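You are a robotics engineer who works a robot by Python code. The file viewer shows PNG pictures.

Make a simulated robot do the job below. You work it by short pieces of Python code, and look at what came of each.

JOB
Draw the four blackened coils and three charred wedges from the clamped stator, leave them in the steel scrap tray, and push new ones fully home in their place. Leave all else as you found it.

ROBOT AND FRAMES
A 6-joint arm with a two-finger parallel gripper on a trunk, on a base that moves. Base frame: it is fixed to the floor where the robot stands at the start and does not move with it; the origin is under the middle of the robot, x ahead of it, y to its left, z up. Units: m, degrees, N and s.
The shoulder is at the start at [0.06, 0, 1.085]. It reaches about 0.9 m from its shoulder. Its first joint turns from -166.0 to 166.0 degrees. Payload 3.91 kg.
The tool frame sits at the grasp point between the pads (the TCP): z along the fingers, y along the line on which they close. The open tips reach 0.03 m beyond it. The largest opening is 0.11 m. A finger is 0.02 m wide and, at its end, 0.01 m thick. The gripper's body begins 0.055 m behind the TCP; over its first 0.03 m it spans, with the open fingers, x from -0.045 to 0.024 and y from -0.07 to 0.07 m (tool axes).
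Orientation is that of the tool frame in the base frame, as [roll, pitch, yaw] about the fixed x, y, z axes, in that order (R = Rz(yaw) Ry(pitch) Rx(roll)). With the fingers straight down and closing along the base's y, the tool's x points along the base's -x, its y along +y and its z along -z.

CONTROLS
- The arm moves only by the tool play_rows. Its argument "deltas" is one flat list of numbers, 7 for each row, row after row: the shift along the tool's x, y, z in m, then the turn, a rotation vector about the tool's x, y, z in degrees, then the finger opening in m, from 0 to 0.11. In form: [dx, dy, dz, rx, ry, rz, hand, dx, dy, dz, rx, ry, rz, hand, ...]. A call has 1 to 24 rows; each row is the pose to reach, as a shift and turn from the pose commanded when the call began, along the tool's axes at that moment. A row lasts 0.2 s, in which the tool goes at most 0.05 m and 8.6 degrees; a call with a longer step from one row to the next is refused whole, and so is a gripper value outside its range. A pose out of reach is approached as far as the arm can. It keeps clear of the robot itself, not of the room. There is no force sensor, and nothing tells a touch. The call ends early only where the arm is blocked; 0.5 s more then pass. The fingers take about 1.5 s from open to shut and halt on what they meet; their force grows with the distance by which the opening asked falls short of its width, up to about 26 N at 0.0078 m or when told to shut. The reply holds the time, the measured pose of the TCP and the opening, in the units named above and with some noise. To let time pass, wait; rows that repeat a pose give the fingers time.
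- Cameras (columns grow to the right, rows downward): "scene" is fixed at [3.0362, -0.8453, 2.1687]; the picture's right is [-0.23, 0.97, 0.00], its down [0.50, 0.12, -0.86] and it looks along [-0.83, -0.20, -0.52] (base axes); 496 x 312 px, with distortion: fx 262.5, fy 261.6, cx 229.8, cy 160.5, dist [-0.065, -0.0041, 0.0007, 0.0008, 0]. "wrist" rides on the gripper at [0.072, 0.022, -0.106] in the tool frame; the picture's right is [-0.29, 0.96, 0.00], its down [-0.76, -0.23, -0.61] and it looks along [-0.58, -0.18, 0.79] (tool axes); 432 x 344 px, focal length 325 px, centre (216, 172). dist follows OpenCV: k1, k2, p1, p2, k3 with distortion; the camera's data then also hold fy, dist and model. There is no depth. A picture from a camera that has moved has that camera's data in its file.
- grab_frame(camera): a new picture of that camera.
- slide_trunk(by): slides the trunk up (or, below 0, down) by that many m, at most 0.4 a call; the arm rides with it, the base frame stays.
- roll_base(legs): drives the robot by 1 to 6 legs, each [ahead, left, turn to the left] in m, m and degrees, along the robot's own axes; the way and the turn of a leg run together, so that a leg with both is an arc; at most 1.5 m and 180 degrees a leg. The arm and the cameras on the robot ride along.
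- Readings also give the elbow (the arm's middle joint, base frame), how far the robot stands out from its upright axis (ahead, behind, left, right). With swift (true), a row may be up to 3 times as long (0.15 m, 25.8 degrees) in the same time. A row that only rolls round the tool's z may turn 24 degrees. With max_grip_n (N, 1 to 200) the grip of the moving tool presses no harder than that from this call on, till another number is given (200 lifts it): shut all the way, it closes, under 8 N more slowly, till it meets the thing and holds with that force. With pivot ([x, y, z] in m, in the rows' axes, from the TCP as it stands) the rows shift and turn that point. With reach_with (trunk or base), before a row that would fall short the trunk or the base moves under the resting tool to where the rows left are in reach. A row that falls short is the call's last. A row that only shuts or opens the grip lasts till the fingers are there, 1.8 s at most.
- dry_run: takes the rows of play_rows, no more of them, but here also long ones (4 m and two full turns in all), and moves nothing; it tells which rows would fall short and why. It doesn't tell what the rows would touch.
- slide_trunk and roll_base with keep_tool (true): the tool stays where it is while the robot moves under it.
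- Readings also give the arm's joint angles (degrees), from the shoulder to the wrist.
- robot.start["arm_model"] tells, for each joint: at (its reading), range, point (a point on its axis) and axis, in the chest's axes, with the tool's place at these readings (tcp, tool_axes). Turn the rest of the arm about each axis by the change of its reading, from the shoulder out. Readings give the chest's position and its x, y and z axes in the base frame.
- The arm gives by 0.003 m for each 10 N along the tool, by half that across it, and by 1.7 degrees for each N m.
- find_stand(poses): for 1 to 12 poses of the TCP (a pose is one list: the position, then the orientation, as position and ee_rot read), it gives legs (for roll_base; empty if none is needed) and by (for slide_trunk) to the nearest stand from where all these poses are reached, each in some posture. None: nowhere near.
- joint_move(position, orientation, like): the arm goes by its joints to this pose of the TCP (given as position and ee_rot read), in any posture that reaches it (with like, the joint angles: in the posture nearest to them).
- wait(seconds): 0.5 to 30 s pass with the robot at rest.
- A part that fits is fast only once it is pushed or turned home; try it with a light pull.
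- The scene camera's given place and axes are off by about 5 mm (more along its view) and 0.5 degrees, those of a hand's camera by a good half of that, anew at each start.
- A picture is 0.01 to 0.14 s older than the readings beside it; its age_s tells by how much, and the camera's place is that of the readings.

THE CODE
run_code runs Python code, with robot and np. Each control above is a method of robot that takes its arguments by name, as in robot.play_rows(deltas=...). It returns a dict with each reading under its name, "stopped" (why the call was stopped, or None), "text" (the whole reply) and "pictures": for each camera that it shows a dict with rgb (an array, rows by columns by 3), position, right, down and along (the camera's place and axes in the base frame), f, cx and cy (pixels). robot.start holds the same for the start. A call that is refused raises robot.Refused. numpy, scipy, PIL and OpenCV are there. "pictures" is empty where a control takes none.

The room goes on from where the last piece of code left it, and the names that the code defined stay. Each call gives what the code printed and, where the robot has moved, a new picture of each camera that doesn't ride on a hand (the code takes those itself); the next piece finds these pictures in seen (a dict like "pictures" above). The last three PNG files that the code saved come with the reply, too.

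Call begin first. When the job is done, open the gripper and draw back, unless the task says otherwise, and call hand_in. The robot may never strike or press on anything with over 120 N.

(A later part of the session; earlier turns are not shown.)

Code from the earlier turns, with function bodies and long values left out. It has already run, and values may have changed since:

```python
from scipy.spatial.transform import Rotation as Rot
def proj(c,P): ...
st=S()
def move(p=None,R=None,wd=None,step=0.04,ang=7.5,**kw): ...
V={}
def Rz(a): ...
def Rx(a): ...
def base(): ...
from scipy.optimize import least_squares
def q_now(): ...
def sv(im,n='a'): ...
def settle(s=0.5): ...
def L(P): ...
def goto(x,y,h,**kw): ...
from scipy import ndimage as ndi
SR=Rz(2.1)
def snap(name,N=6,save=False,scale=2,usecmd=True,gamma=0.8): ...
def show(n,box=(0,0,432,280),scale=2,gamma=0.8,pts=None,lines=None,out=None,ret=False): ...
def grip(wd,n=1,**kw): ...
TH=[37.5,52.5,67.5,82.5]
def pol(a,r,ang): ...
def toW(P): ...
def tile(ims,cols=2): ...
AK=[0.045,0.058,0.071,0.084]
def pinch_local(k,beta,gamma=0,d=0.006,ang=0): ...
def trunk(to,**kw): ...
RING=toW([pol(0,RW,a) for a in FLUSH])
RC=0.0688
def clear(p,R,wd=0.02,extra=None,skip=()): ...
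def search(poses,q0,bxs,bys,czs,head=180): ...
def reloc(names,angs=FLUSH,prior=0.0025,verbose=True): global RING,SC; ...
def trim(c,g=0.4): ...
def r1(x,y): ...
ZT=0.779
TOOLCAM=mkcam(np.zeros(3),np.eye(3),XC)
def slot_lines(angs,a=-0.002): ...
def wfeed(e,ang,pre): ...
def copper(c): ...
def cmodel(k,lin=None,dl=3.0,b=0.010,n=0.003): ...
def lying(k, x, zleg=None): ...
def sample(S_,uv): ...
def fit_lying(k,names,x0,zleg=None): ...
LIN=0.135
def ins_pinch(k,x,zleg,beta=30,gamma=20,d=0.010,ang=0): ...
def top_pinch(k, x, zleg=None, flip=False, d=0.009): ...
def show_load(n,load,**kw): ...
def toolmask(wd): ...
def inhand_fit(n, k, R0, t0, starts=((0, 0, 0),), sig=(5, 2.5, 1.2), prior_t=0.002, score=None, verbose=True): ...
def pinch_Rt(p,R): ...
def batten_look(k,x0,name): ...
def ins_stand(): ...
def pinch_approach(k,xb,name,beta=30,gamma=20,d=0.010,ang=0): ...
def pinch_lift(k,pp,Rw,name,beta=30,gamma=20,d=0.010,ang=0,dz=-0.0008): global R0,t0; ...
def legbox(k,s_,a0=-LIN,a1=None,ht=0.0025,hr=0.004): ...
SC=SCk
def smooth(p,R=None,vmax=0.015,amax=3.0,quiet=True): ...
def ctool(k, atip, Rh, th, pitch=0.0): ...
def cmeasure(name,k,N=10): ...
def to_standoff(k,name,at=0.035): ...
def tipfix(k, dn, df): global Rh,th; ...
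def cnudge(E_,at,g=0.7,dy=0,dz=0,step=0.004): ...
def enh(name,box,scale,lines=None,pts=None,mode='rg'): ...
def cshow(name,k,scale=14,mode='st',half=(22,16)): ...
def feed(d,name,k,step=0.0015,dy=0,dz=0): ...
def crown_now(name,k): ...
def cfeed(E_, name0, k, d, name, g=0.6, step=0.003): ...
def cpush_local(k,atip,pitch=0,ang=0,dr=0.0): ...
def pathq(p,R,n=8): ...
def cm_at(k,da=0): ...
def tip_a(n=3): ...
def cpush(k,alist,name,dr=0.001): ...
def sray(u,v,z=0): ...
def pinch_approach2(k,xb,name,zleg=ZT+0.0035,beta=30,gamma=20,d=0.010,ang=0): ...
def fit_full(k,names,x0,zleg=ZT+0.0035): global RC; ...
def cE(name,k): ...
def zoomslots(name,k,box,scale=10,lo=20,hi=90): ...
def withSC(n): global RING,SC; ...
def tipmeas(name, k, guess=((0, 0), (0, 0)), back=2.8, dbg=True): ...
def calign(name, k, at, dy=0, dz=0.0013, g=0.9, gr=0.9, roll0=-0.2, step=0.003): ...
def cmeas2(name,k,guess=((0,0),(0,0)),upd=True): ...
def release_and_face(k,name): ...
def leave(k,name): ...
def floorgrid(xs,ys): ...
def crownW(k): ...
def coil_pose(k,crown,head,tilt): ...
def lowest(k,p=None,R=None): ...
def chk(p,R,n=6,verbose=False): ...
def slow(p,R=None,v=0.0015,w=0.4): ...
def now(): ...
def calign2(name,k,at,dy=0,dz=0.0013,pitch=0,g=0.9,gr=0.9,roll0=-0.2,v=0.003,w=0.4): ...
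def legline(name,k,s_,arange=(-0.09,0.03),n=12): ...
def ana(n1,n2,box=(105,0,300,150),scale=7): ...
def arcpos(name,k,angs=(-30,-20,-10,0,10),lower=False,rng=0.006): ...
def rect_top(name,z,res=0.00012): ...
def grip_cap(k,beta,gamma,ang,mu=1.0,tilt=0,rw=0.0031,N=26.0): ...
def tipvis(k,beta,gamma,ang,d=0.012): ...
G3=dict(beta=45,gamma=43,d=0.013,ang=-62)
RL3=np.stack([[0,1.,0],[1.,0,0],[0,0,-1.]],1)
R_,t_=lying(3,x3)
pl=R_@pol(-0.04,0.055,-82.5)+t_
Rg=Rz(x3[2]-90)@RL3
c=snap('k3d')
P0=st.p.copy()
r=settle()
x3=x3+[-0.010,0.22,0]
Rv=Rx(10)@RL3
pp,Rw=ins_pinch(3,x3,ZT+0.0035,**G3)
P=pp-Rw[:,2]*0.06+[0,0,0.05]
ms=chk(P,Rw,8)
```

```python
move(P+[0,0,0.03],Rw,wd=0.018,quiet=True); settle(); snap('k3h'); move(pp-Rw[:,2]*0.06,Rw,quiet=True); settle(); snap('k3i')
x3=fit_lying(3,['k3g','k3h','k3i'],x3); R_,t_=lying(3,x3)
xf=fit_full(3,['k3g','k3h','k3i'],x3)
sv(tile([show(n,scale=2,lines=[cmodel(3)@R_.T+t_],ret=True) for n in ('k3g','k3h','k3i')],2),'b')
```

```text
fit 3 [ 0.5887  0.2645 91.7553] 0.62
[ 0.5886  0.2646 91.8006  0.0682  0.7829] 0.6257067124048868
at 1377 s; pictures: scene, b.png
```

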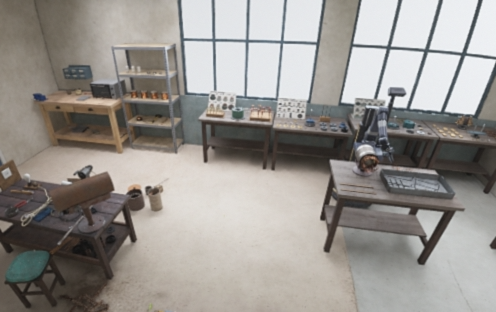

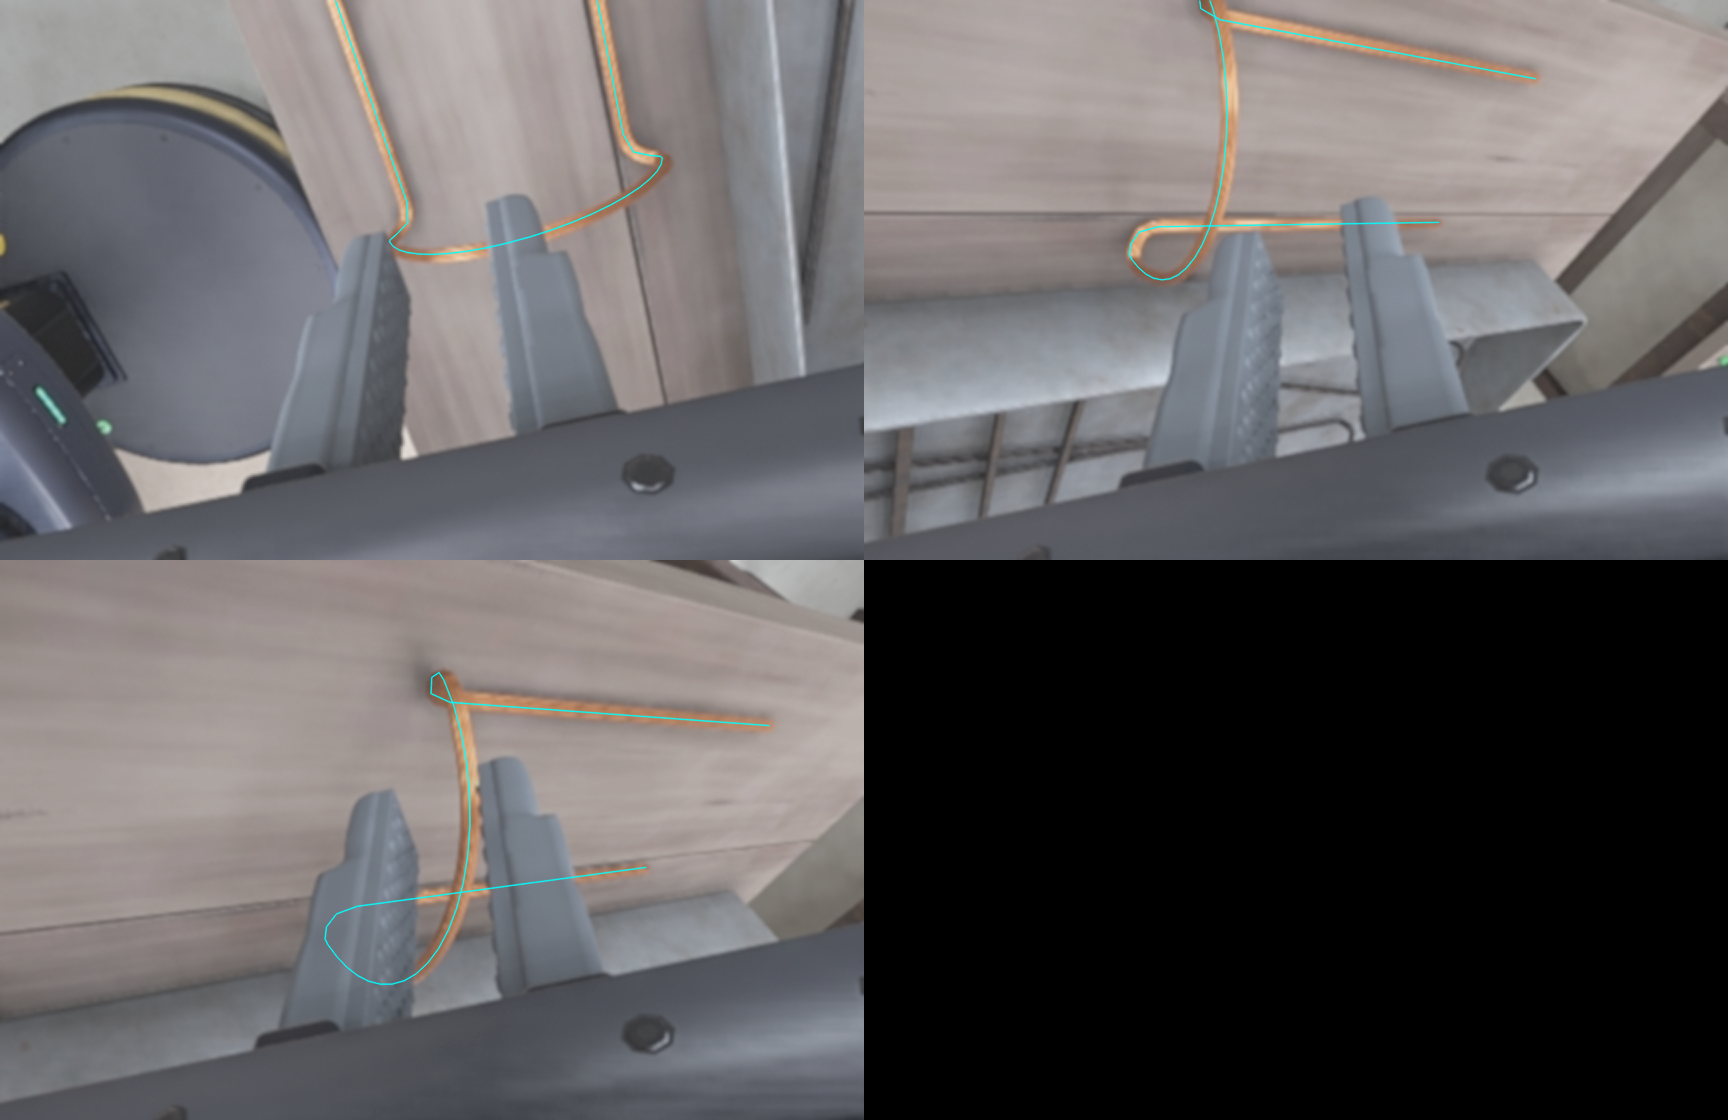

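```python
pp,Rw=ins_pinch(3,x3,ZT+0.0035,**G3); nout=Rw[:,1]*np.sign(Rw[:,1]@(Rz(x3[2]-180)@pol(0,1,-62))); pp=pp-0.0005*nout
move(pp-Rw[:,2]*0.028,Rw,step=0.015,quiet=True); settle(); c=snap('k3j'); trim(c,0.6)
move(pp,Rw,step=0.006,quiet=True); settle(); snap('k3k'); grip(0.0); r=settle(); print('w',r['width']); snap('k3p0',N=10)
R0,t0=pinch_Rt(*pinch_local(3,**G3)); Rh,th=R0.copy(),t0.copy(); ld=cmodel(3)@R0.T+t0
slow(pp+[0,0,0.03],v=0.002); r=settle(); snap('k3p1',N=10); r=settle(4.0); snap('k3p2',N=10); print('w',r['width'])
sv(tile([show_load(n,ld,box=(130,20,432,240),scale=3) for n in ('k3k','k3p0','k3p1','k3p2')],2),'a')
for n in ('k3k','k3p0','k3p1','k3p2'): tipmeas(n,3)
```

```text
w 0.0065
w 0.0065
k3k -1 off [ 2.2  -0.28] width 7.1
k3k 1 off [-0.67  1.12] width 5.1
k3p0 -1 off [2.93 1.86] width 7.2
k3p0 1 off [-0.43  2.66] width 5.2
k3p1 -1 off [3.03 2.11] width 6.7
k3p1 1 off [-0.17  2.45] width 5.7
k3p2 -1 off [3.33 1.91] width 6.9
k3p2 1 off [-0.24  2.15] width 5.7
at 1389 s; pictures: scene, a.png
```

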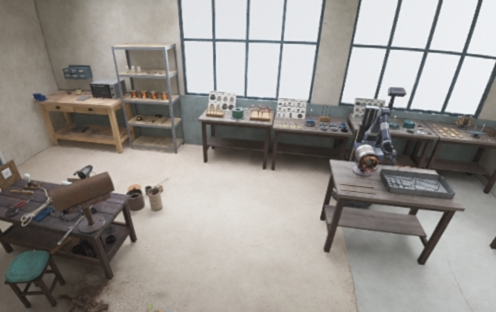

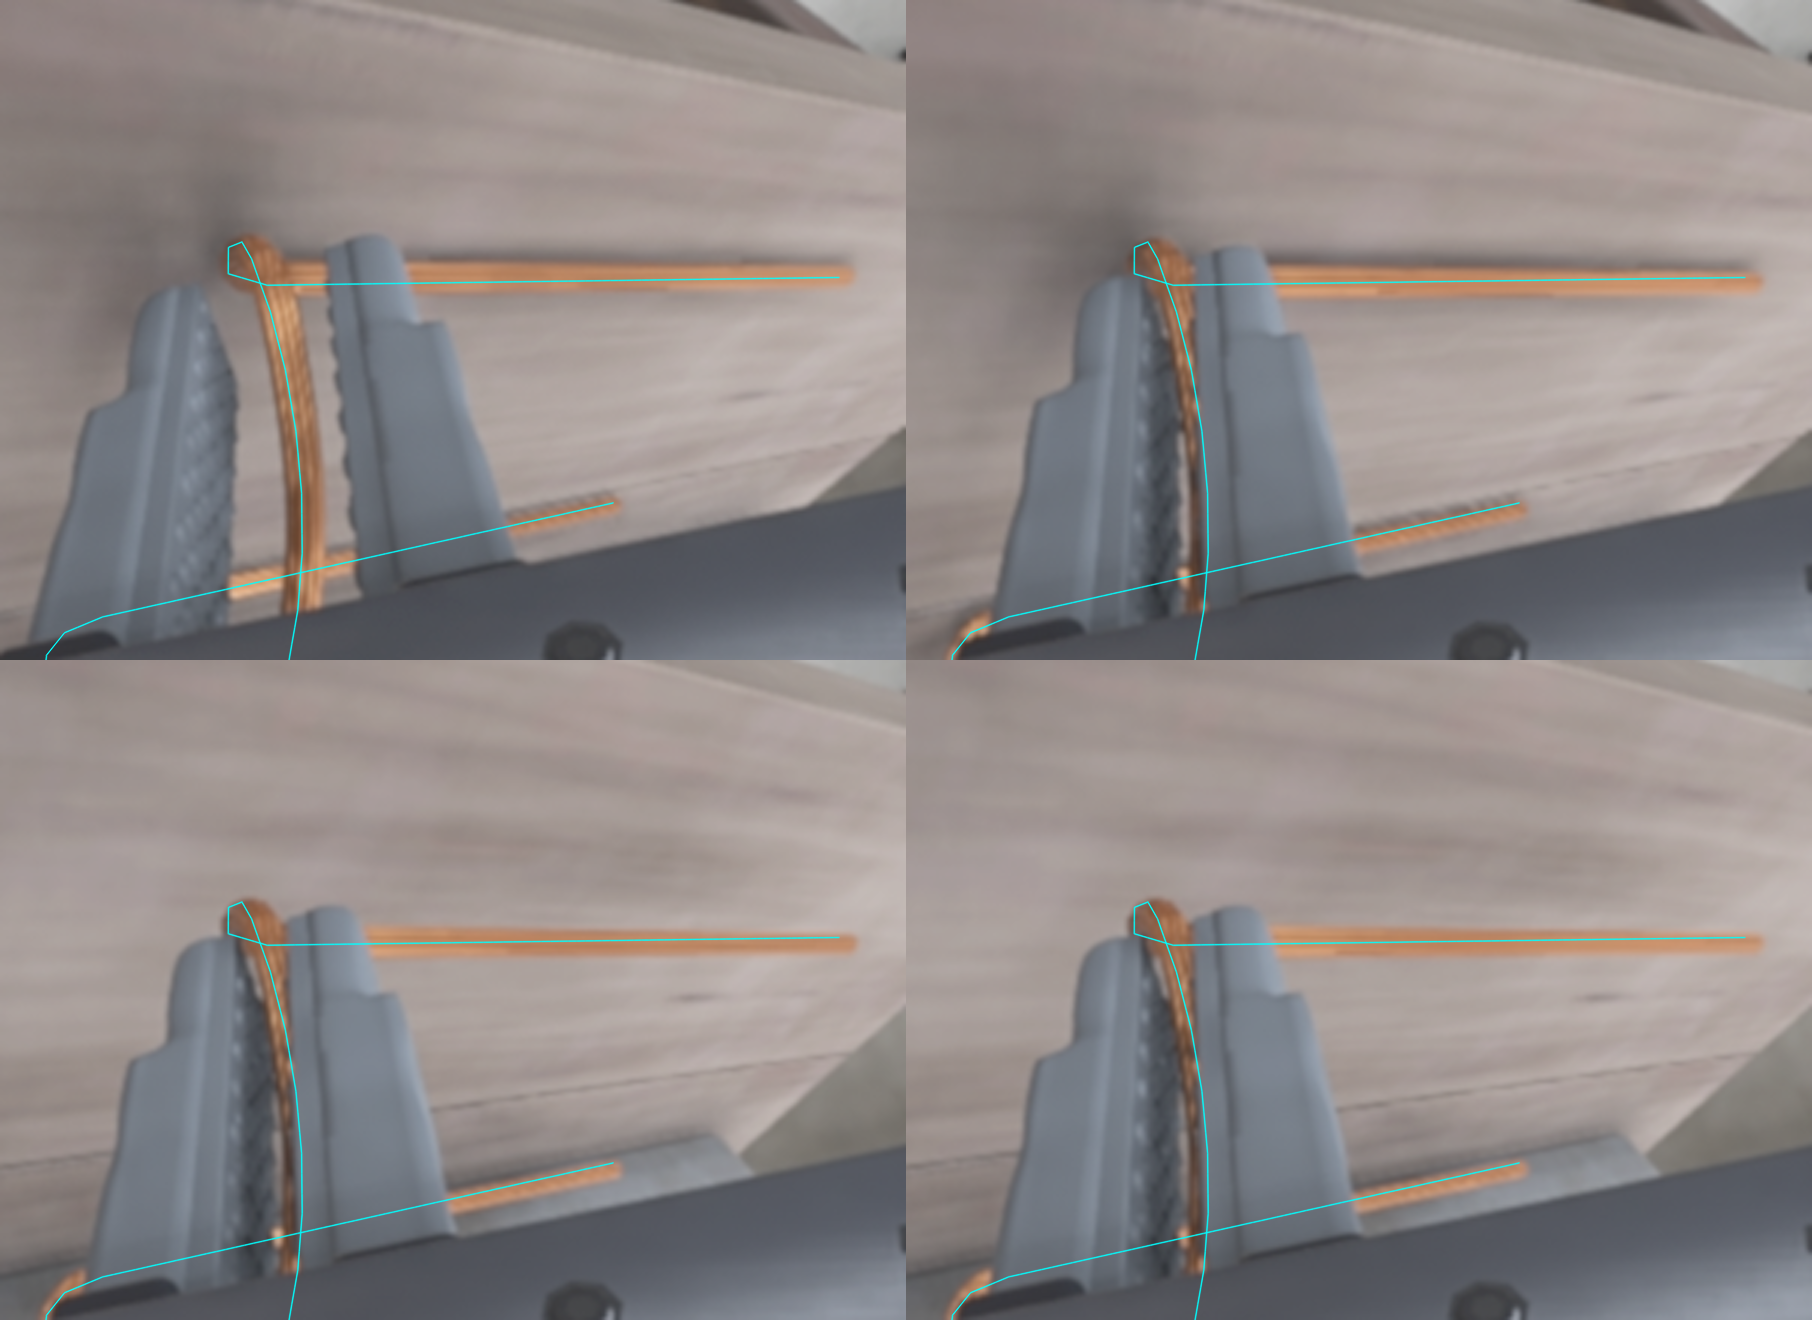

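```python
RL=0.055
def tipmeas3(name,k,guess=((0,0),(0,0))):
    out=[];ims=[]
    for j,s_ in enumerate((-1,1)):
        P=Rh@pol(-LIN,RL,s_*TH[k])+th; uv=proj(TOOLCAM,P)[0]; J=np.stack([(proj(TOOLCAM,P+0.001*e)[0]-uv) for e in np.eye(3)],1)
        e=uv-proj(TOOLCAM,Rh@pol(-LIN+0.03,RL,s_*TH[k])+th)[0]; e/=np.linalg.norm(e); b=0.84*3.1*np.linalg.norm(J.T@e)
        o,im=tipmeas(name,k,np.array(guess,float),back=b,dbg=False); out.append(uv+o[j]); ims.append(im[j])
    return out,ims
def linepts(name,k,s_,xs,half=11):
    c=V[name]; a=c['f32']; S_=a[...,0]-0.5*a[...,2]-0.5*a[...,1]+0.05*a[...,0]; out=[]
    for x in xs:
        P=np.array([pol(x,RL,s_*TH[k]),pol(x+0.01,RL,s_*TH[k])])@Rh.T+th; uv=proj(TOOLCAM,P); e=uv[0]-uv[1]; e/=np.linalg.norm(e); nn=np.array([-e[1],e[0]])
        ns=np.arange(-half,half+.01,0.1); G=uv[0]+np.arange(-3,3.1,1)[None,:,None]*e+ns[:,None,None]*nn; I=ndi.map_coordinates(S_,[G[...,1],G[...,0]],order=3).mean(1); gr=np.gradient(ndi.gaussian_filter1d(I,4))
        out.append((s_,uv[0]+nn*(ns[np.argmax(gr)]+ns[np.argmin(gr)])/2,round(float(ns[np.argmin(gr)]-ns[np.argmax(gr)]),1)))
    return out
GP=pol(AK[3],RC,-62)
def handfit(k,tips,lines,sig_t=0.001,sig_r=(0.5,3,3),verbose=True):
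    def pose(x):
        Rr=Rot.from_rotvec(np.radians(x[:3])).as_matrix(); return Rh@Rr,th+Rh@(GP-Rr@GP+x[3:]*0.001)
    def f(x):
        R,t=pose(x); r=[]
        for s_,uv in zip((-1,1),tips):
            if uv is not None: r+=list((proj(TOOLCAM,R@pol(-LIN,RL,s_*TH[k])+t)[0]-uv)/0.4)
        for s_,uv,_ in lines:
            ab=proj(TOOLCAM,np.array([pol(-LIN,RL,s_*TH[k]),pol(0.05,RL,s_*TH[k])])@R.T+t); e=ab[0]-ab[1]; e/=np.linalg.norm(e); r.append((uv-ab[0])@np.array([-e[1],e[0]])/0.5)
        return np.r_[r,x[:3]/sig_r,x[3:]*0.001/sig_t]
    s=least_squares(f,np.zeros(6))
    if verbose: print('handfit',np.round(s.x,2),'res',np.round(s.fun[:-6]*0.45,1))
    return pose(s.x)
for n in ('k3p0','k3p2'):
    Rh,th=R0.copy(),t0.copy(); tips,ims=tipmeas3(n,3,((1.5,2),(0,2))); ln=linepts(n,3,-1,np.linspace(-0.11,0.04,6))+linepts(n,3,1,[-0.11,-0.09,-0.075],7); print([l[2] for l in ln])
    Rh,th=handfit(3,tips,ln); c=V[n]
    print(n,[np.round((c['P']+c['R']@(Rh@pol(x,RL,s_*TH[3])+th))[2]*1e3,1) for s_ in (-1,1) for x in (-LIN,0.07)])
RH3,TH3=Rh.copy(),th.copy(); ld=cmodel(3)@Rh.T+th
sv(show_load('k3p2',ld,box=(130,20,432,240),scale=4),'a')
```

```text
[7.3, 7.8, 8.1, 8.7, 9.4, 10.5, 5.5, 5.8, 5.7]
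handfit [-0.26  0.64 -0.27 -0.06  0.03 -0.02] res [-0.   0.   0.   0.   0.1  0.1  0.  -0.1  0.1 -0.   0.  -0.1 -0.1]
k3p0 [np.float64(784.0), np.float64(782.7), np.float64(783.9), np.float64(782.7)]
[6.8, 7.1, 7.6, 8.3, 9.3, 10.2, 5.8, 6.2, 6.6]
handfit [-0.53  0.7  -0.21 -0.29  0.23 -0.06] res [ 0.  -0.  -0.1  0.2  0.1  0.1  0.1  0.1  0.1 -0.1  0.  -0.1 -0.1]
k3p2 [np.float64(813.0), np.float64(812.0), np.float64(812.0), np.float64(811.0)]
at 1389 s; pictures: a.png
```

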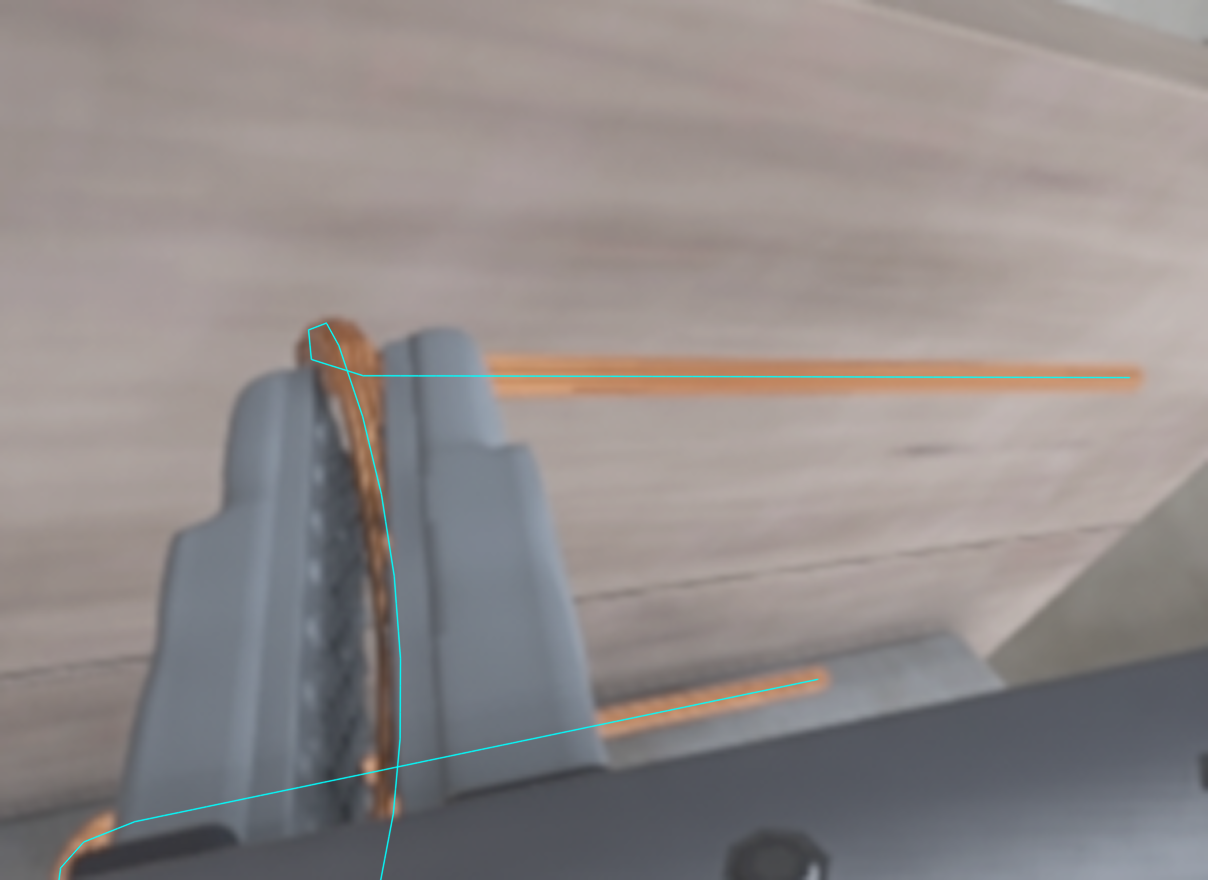

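```python
assert st.w==0
cw=crownW(3); p,R=coil_pose(3,cw+[0,0.0,0.12],x3[2],10); ms=chk(p,R); print(lowest(3,p,R),clear(p,R,0.006,ld)); assert min(ms)>10
smooth(p,R,vmax=0.008,amax=1.5); trunk(1.12); cw=crownW(3); print(cw,lowest(3))
b=base(); cw=np.r_[b[:2],0]+Rz(b[2])@np.array([0.56,-0.02,1.245]); p,R=coil_pose(3,cw,b[2],10); ms=chk(p,R); print(lowest(3,p,R)); assert min(ms)>10
p1,R1=coil_pose(3,[0.59,0.22,1.245],75,10); smooth(p1,R1,vmax=0.01,amax=2.5); smooth(p,R,vmax=0.012,amax=3); settle(); snap('k3q',N=10); print(lowest(3))
sv(show_load('k3q',ld,box=(130,20,432,240),scale=4),'a')
```

```text
q [-11.  18.  86.  21.  65. -36.] margins [39, 37, 35, 33, 32, 30]
0.8947522647614826 [(59, 'load', 'tray'), (115, 'load', 'table'), (146, 'back', 'stator'), (155, 'body', 'stator')]
chest [0.0442, 0.1024, 1.1186]
t 1397.0 p [0.5268, 0.2498, 1.1715] e [168.2, 19.1, -142.3] w 0.0065 j [-10.9, 18.2, 0.0, 86.1, 21.0, 65.4, -36.1] stop None
[0.5899 0.2643 1.1914] 1.0928807263464355
q [-10.  19.  75. -13.  67.  65.] margins [29, 28, 27, 28, 29, 31]
1.1462861520175232
1.1462861520175232
at 1409 s; pictures: scene, a.png
```

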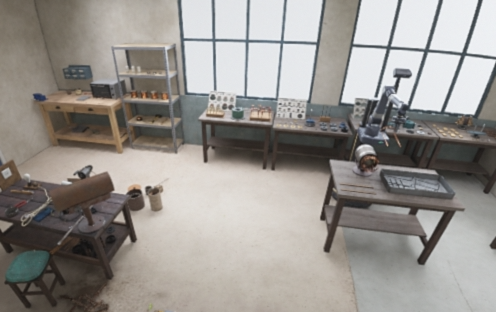

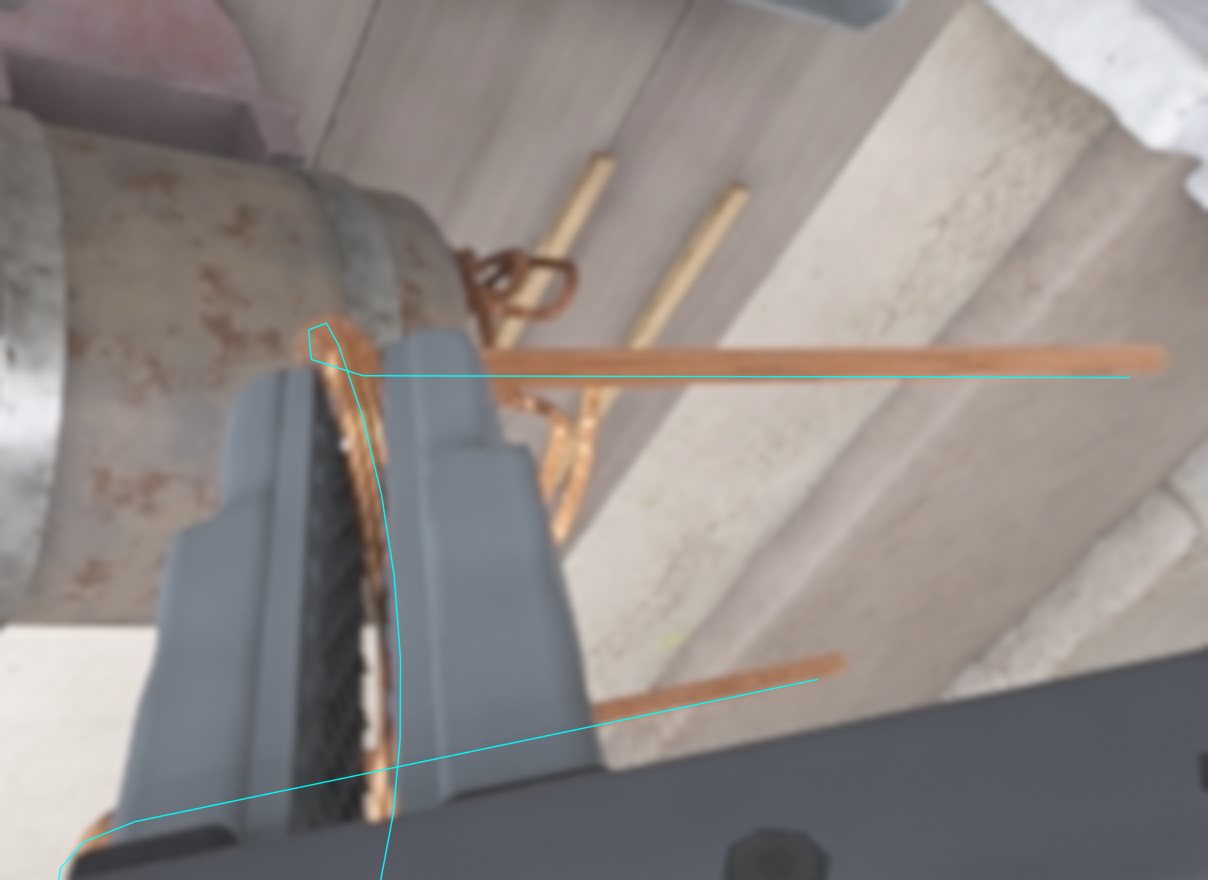

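```python
def refit(n,guess=((0,0),(0,0)),far=True):
    global Rh,th,ld
    tips,ims=tipmeas3(n,3,guess); old=proj(TOOLCAM,np.array([pol(-LIN,RL,s_*TH[3]) for s_ in (-1,1)])@Rh.T+th); print(n,'tip shift',np.round(np.array(tips)-old,1).tolist())
    Rh,th=handfit(3,tips,[],sig_r=(1,3,3)); ln=linepts(n,3,-1,np.linspace(-0.11,0.04,6))+(linepts(n,3,1,[-0.11,-0.09,-0.075],7) if far else [])
    Rh,th=handfit(3,tips,ln,sig_r=(1,3,3)); ld=cmodel(3)@Rh.T+th; return ims
ims=refit('k3q',((5.5,-4.5),(4,-4.3)))
print(np.round(np.degrees(Rot.from_matrix(RH3.T@Rh).as_rotvec()),2))
cw=crownW(3); p,R=coil_pose(3,cw-[0,0,0.02],b[2],0); ms=chk(p,R); smooth(p,R,vmax=0.006,amax=1.5); settle(); snap('k3r',N=10)
goto(0.07,-0.5,45); settle(); snap('k3s',N=10)
sv(tile([show_load(n,ld,box=(130,20,432,240),scale=3) for n in ('k3r','k3s')],2),'a')
```

```text
k3q tip shift [[5.7, -4.5], [4.5, -3.8]]
handfit [-0.54  0.15  1.38  0.01 -0.13  0.01] res [-0.1 -0.   0.1  0. ]
handfit [-0.07  0.03 -0.01  0.01 -0.   -0.04] res [ 0.   0.  -0.  -0.  -0.1  0.1  0.1  0.  -0.  -0.   0.  -0.  -0.1]
[-0.62  0.17  1.37]
q [-11.  17.  85. -19.  51.  74.] margins [31, 30, 30, 29, 29, 29]
base [0.0684, -0.4962, 45.3] None
t 1417.0 p [0.4249, -0.0662, 1.201] e [160.1, 25.9, 167.1] w 0.0064 j [-11.6, 16.5, 0.0, 85.4, -19.9, 51.2, 74.0] stop None
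at 1418 s; pictures: scene, a.png
```

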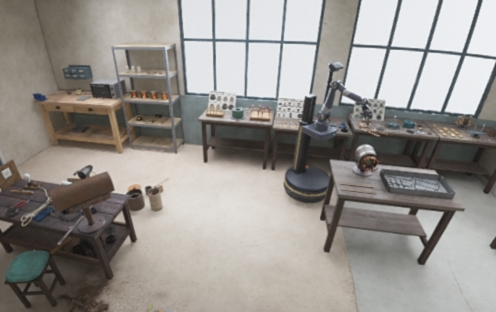

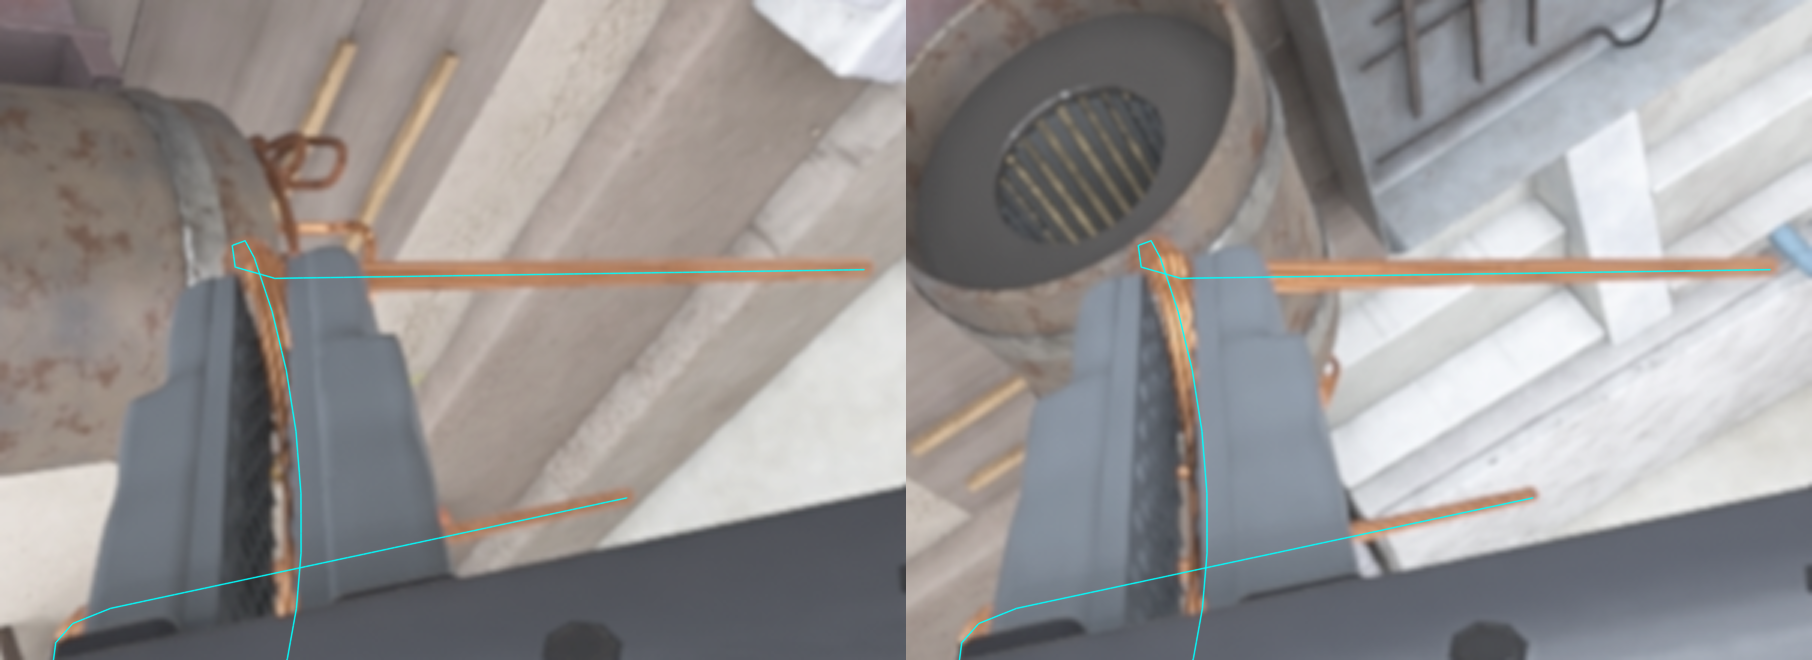

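```python
assert st.w==0; print(lowest(3))
goto(0.25,-0.80,70); goto(0.85,-0.82,90); settle(); snap('k3t',N=10); goto(1.45,-0.72,135); goto(1.585,-0.08,180); settle(); snap('k3u',N=10)
sv(tile([show_load(n,ld,box=(130,20,432,240),scale=3) for n in ('k3t','k3u')],2),'a')
p,R=ctool(3,0.115,Rh,th); poses=[(toW(ctool(3,a,Rh,th)[0]),SR@R) for a in (0.115,0,-0.11)]; b=base()
o=search(poses,q_now(),[b[0]],[b[1]],[0.85,0.9,0.95,1.0],head=b[2])
```

```text
1.1615425454151926
base [0.2583, -0.797, 69.8] None
t 1421.2 p [0.404, -0.264, 1.1992] e [160.0, 25.7, -168.4] w 0.0064 j [-11.6, 16.5, 0.0, 85.4, -19.8, 51.2, 74.0] stop None
base [0.849, -0.82, 90.4] None
t 1425.7 p [0.797, -0.2683, 1.1985] e [160.1, 25.6, -147.6] w 0.0064 j [-11.6, 16.5, 0.0, 85.4, -19.8, 51.2, 74.0] stop None
base [1.4436, -0.7158, 134.9] None
t 1431.5 p [1.0168, -0.3586, 1.1991] e [160.1, 25.8, -103.2] w 0.0064 j [-11.6, 16.5, 0.0, 85.4, -19.9, 51.2, 74.0] stop None
base [1.5811, -0.0897, -179.7] None
t 1437.2 p [1.0279, -0.138, 1.2007] e [160.0, 25.8, -57.8] w 0.0064 j [-9.8, 16.1, 0.0, 85.8, -18.4, 50.4, 71.9] stop None
(np.float64(23.6), np.float64(1.5811), np.float64(-0.0897), 1.0, [array([-10.,  12., 108., -25.,  34.,  79.]), array([ -8.,  28.,  87., -20.,  38.,  73.]), array([ -7.,  43.,  61., -16.,  47.,  67.])])
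(np.float64(19.3), np.float64(1.5811), np.float64(-0.0897), 0.95, [array([-10.,   7., 103., -20.,  42.,  73.]), array([ -8.,  24.,  82., -17.,  45.,  69.]), array([ -7.,  41.,  57., -15.,  54.,  64.])])
(np.float64(16.4), np.float64(1.5811), np.float64(-0.0897), 0.9, [array([-10.,   4.,  97., -17.,  51.,  69.]), array([ -8.,  22.,  76., -15.,  53.,  66.]), array([ -7.,  40.,  50., -13.,  61.,  62.])])
(np.float64(14.7), np.float64(1.5811), np.float64(-0.0897), 0.85, [array([-10.,   3.,  90., -16.,  59.,  66.]), array([ -8.,  21.,  70., -14.,  61.,  63.]), array([ -7.,  40.,  42., -13.,  69.,  60.])])
at 1438 s; pictures: scene, a.png
```

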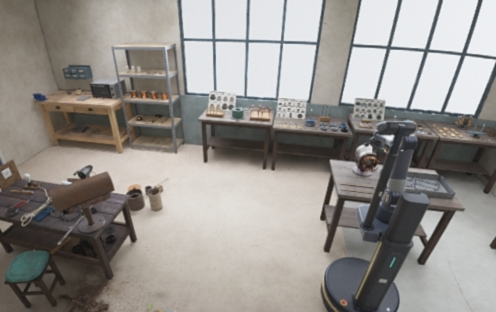

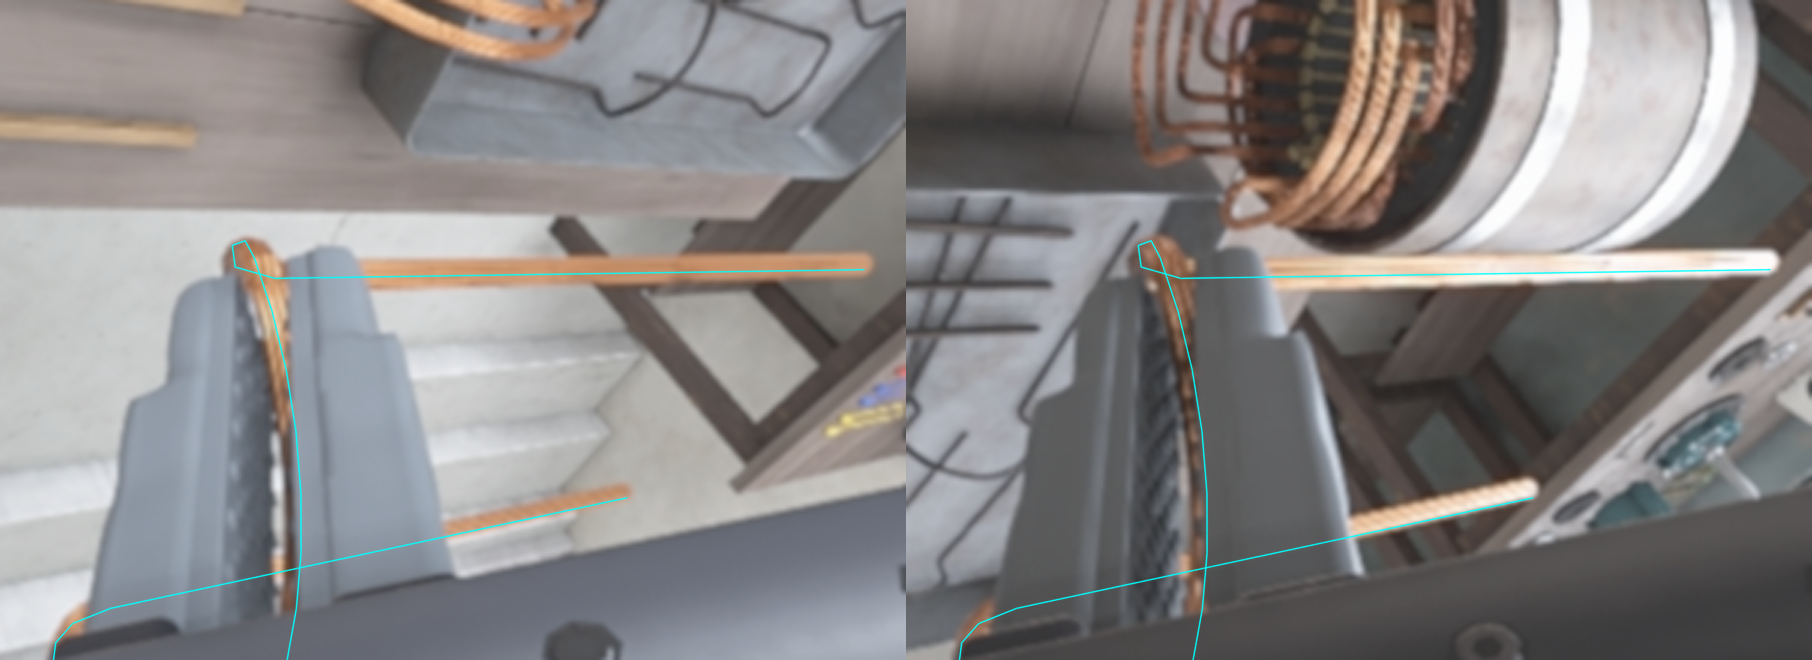

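```python
ims=refit('k3u',((-0.5,-2.5),(-0.5,-2.7)))
p,R=ctool(3,0.118,Rh,th); P=toW(p); ms=chk(np.r_[P[:2],st.p[2]-0.03],SR@R); assert min(ms)>5
smooth(np.r_[P[:2],st.p[2]-0.03],SR@R,vmax=0.008,amax=1.5); print(np.round(L(st.p+st.R@(Rh@pol(-LIN,RL,82.5)+th)),3)); trunk(0.98)
ms=chk(P,SR@R); smooth(P,SR@R,vmax=0.006); E_=cmeasure('c3s0',3); V['c3s0']['SC']=SC.copy(); reloc(['c3s0'])
show('c3s0',box=(230,20,432,230),scale=6,lines=[(cmodel(3)@Rh.T+th)@V['c3s0']['R'].T+V['c3s0']['P']]+slot_lines([-82.5,82.5]),pts=RING,out='a')
```

```text
k3u tip shift [[-0.5, -2.6], [-1.0, -3.5]]
handfit [-0.86 -0.48  0.24 -0.1   0.03 -0.03] res [-0.  -0.1  0.   0.1]
handfit [ 0.06 -0.21  0.15  0.31 -0.24  0.03] res [-0.2 -1.5  0.  -0.9 -0.4 -2.4  1.4 -2.3  0.9  0.7 -0.8 -0.7  0.6]
q [-11.   6. 103. -22.  44.  75.] margins [27, 25, 23, 22, 20, 18]
[0.118 0.055 0.183]
chest [1.581, -0.0974, 0.9801]
t 1444.5 p [1.1066, -0.1133, 1.037] e [159.8, 26.2, -57.0] w 0.0064 j [-8.1, 5.2, 0.0, 103.4, -19.2, 42.9, 71.6] stop None
q [-11.   9. 107. -25.  37.  79.] margins [18, 19, 19, 20, 21, 21]
c3s0 tips(a,y,z) [[119.1, 0.2, -2.9], [119.4, 0.2, -3.0]] rot [-0.1 -0.1 -0.1] w 0.0064
reloc n 7 shift mm [-0.4 -0.4  0.9] rms 0.5254352276258841
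at 1447 s; pictures: scene, a.png
```

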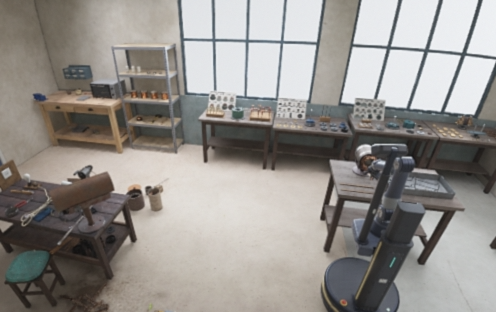

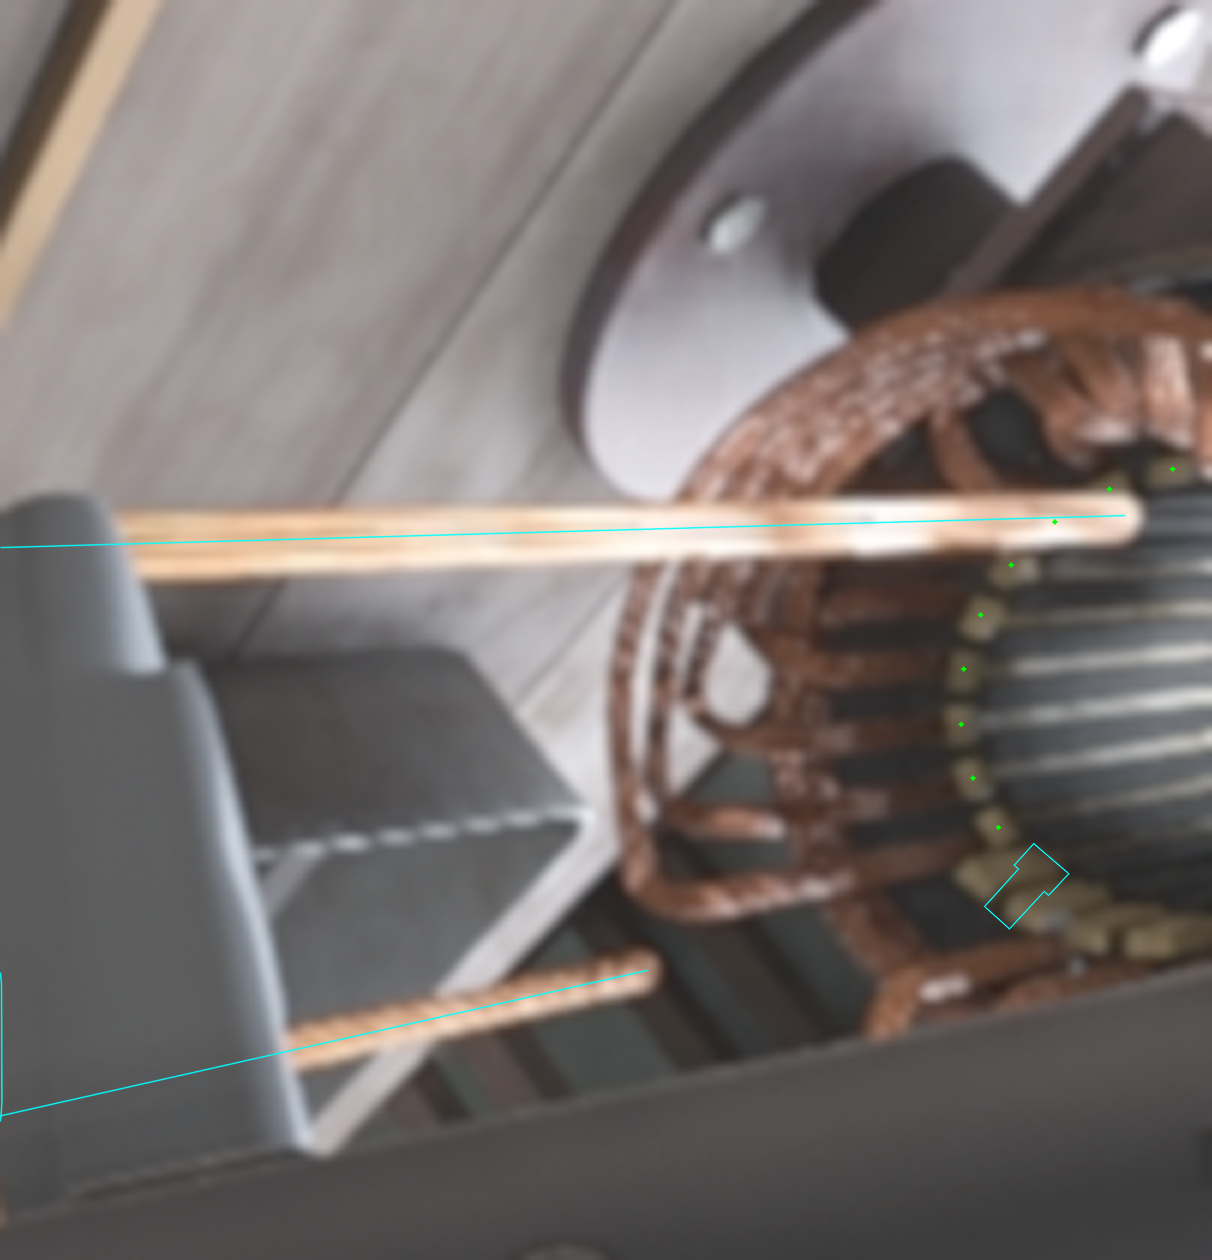

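```python
def refit2(n,guess=((0,0),(0,0)),use=(1,1),lum=0.0):
    global Rh,th,ld
    c=V[n]; f0=c['f32']; 
    if lum: c['f32']=f0+np.stack([lum*f0.mean(2),0*f0[...,0],0*f0[...,0]],2)
    tips,ims=tipmeas3(n,3,guess); c['f32']=f0
    old=proj(TOOLCAM,np.array([pol(-LIN,RL,s_*TH[3]) for s_ in (-1,1)])@Rh.T+th); print(n,'tip shift',np.round(np.array(tips)-old,2).tolist())
    if any(use): Rh,th=handfit(3,[t if u else None for t,u in zip(tips,use)],[],sig_r=(1,1,1),sig_t=0.0004); ld=cmodel(3)@Rh.T+th
    sv(tile(ims,2),'b'); print('E',np.round(cE(n,3)*1e3,1).tolist(),np.round(np.degrees(Rot.from_matrix(SR.T@c['R']@Rh).as_rotvec()),2))
# start again from the clean fit (k3q), which had no saturated pixels
Rh,th=RH3.copy(),TH3.copy(); _=refit('k3q',((5.5,-4.5),(4,-4.3))); _=refit('k3t',((-0.5,-1.7),(-0.7,-2))); RH4,TH4=Rh.copy(),th.copy()
refit2('c3s0',((0,-1),(0,-1)),lum=0.6)
calign2('c3s0',3,0.045,dz=0.0005,roll0=0,v=0.003); E_=cmeasure('c3s1',3); V['c3s1']['SC']=SC.copy(); reloc(['c3s1'])
def big3(n,out='a'):
    c=V[n]; Ls_=[(cmodel(3)@Rh.T+th)@c['R'].T+c['P']]+slot_lines([-82.5,82.5],a=0.0)
    sv(tile([show(n,box=(300,60,432,205),scale=7,gamma=0.6,ret=True),show(n,box=(300,60,432,205),scale=7,gamma=0.6,lines=Ls_,pts=RING,ret=True)]),out)
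big3('c3s1')
```

```text
k3q tip shift [[5.7, -4.5], [4.5, -3.8]]
handfit [-0.54  0.15  1.38  0.01 -0.13  0.01] res [-0.1 -0.   0.1  0. ]
handfit [-0.07  0.03 -0.01  0.01 -0.   -0.04] res [ 0.   0.  -0.  -0.  -0.1  0.1  0.1  0.  -0.  -0.   0.  -0.  -0.1]
k3t tip shift [[-1.0, -1.6], [-1.2, -1.9]]
handfit [-0.43 -0.4   0.03  0.07 -0.14 -0.  ] res [-0.1  0.   0.1 -0. ]
handfit [-0.07 -0.02  0.02  0.08  0.06  0.1 ] res [-0.  -0.   0.  -0.1  0.  -0.  -0.2  0.1  0.   0.1  0.  -0.1 -0. ]
c3s0 tip shift [[-0.58, -1.79], [-0.43, -1.88]]
handfit [-0.24 -0.37  0.18 -0.01  0.01 -0.02] res [ 0.  -0.  -0.   0.1]
E [[119.1, 1.0, -3.1], [119.7, 1.0, -3.2]] [-0.02 -0.17 -0.31]
c3s1 tips(a,y,z) [[45.6, -0.9, 1.0], [45.7, -0.9, 1.4]] rot [ 0.2  0.  -0. ] w 0.0064
reloc n 8 shift mm [-1.   0.6  0.5] rms 0.6666812351172924
at 1454 s; pictures: scene, b.png, a.png
```

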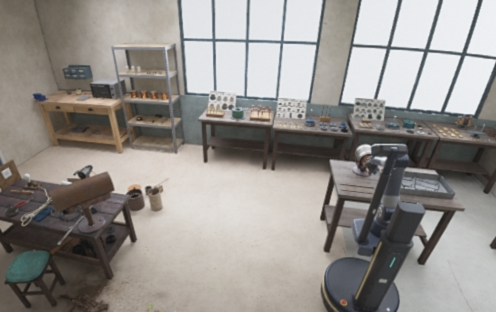

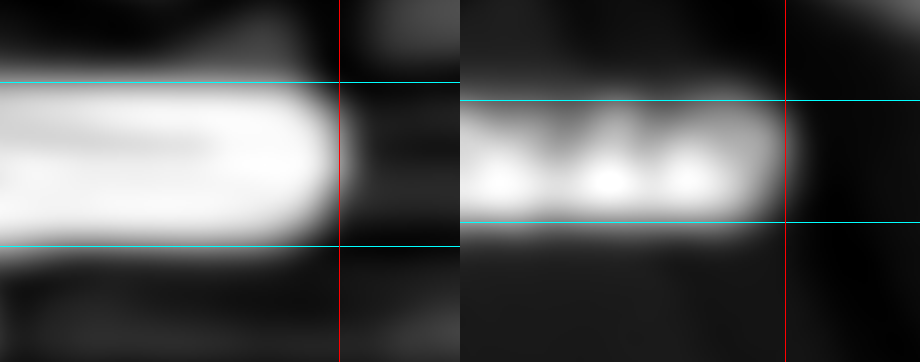

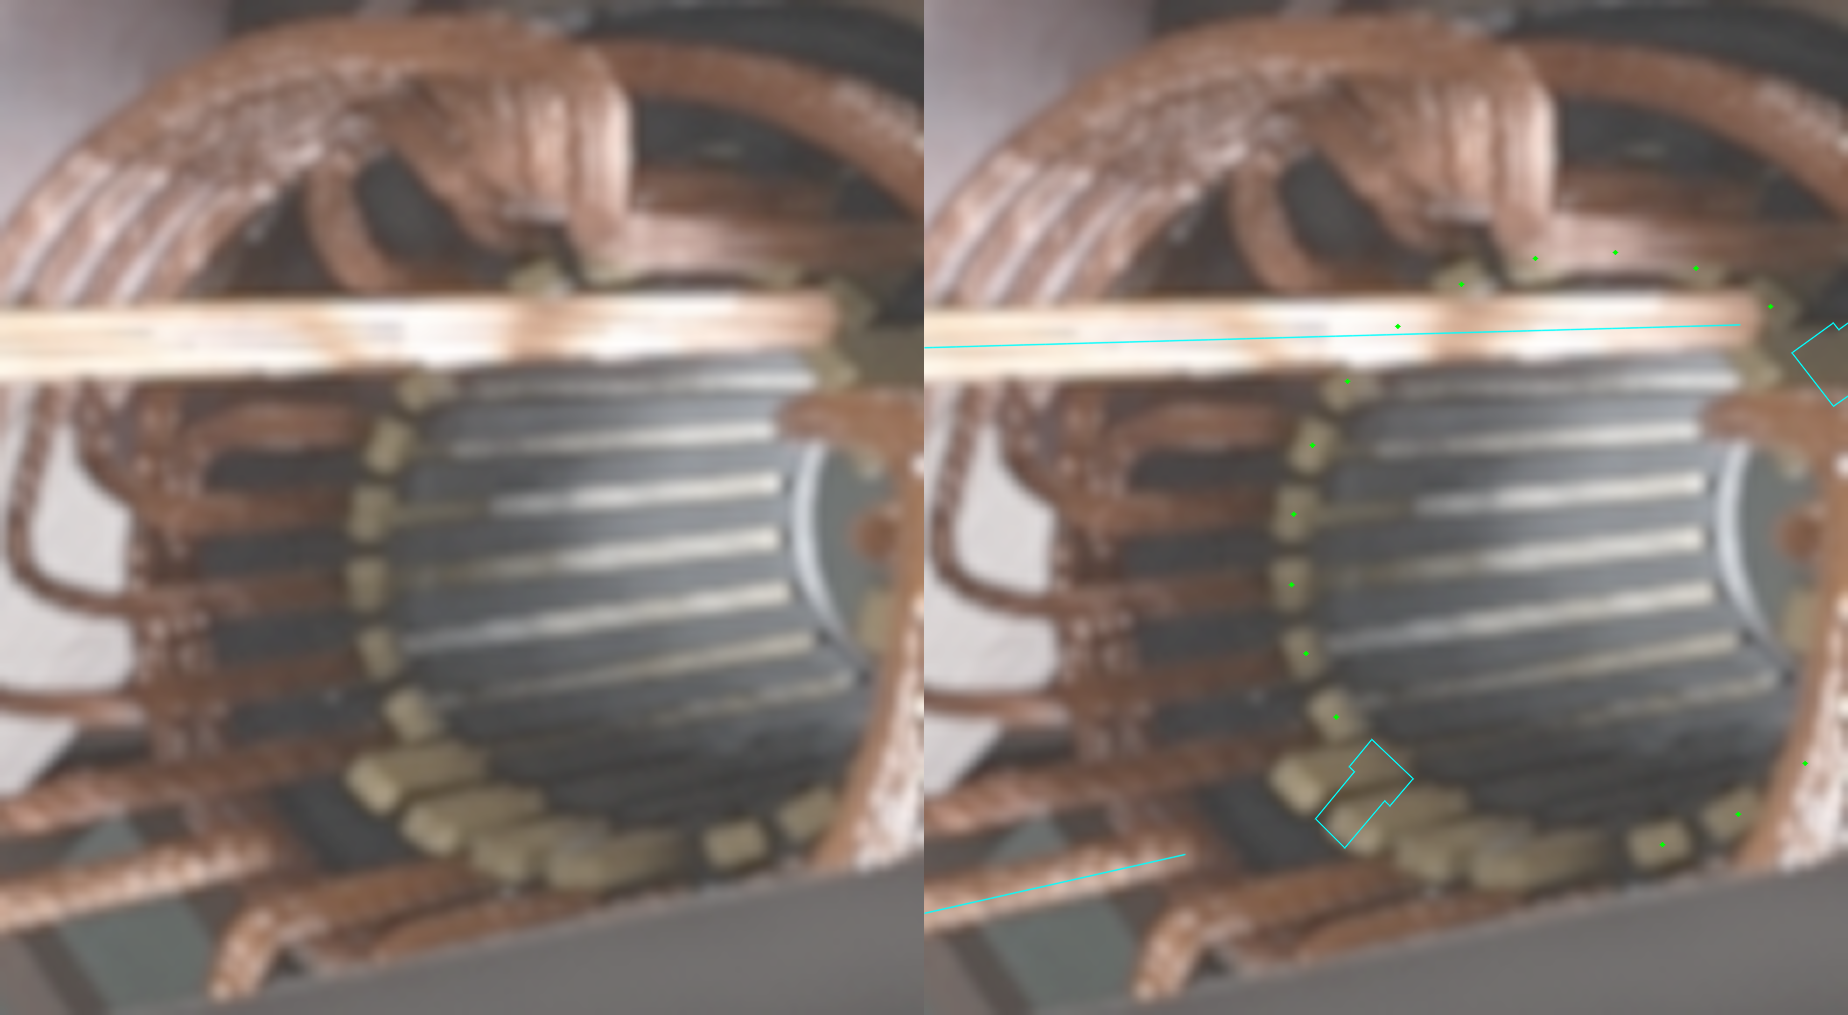

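```python
calign2('c3s1',3,0.013,dz=0.0005,roll0=0,gr=0.5,v=0.002); E_=cmeasure('c3s2',3); V['c3s2']['SC']=SC.copy(); reloc(['c3s2'])
def cshow3(name,scale=14):
    c=V[name]; ims=[]
    for ov in (0,1):
        for s_ in (-1,1):
            Ls_=[(l@Rh.T+th)@c['R'].T+c['P'] for l in legbox(3,s_,hr=0.003,ht=0.003)]; u,v=np.round(proj(c,Ls_[1][0])[0]).astype(int); u=min(u,410)
            bx=(u-22,v-18,u+22,v+18); im=np.clip((c['f32']-20)/100,0,1)**0.8; V['_e']=dict(c); V['_e']['rgb']=(im*255).astype(np.uint8)
            ims.append(show('_e',box=bx,scale=scale,gamma=1,lines=(Ls_+slot_lines([s_*82.5],a=0.0)) if ov else None,pts=RING if ov else None,ret=True))
    return tile(ims,2)
sv(cshow3('c3s2'),'a'); refit2('c3s2',((0,-0.5),(0,-0.5)),use=(0,0))
```

```text
c3s2 tips(a,y,z) [[11.9, 0.1, 0.2], [12.0, 0.1, 0.5]] rot [ 0.2  0.  -0. ] w 0.0064
reloc n 6 shift mm [-0.4  0.5  0.2] rms 0.43995268728189046
c3s2 tip shift [[-1.18, -1.02], [-1.96, -1.34]]
E [[12.0, 0.1, 0.2], [12.0, 0.1, 0.5]] [ 0.16  0.03 -0.01]
at 1458 s; pictures: scene, a.png, b.png
```

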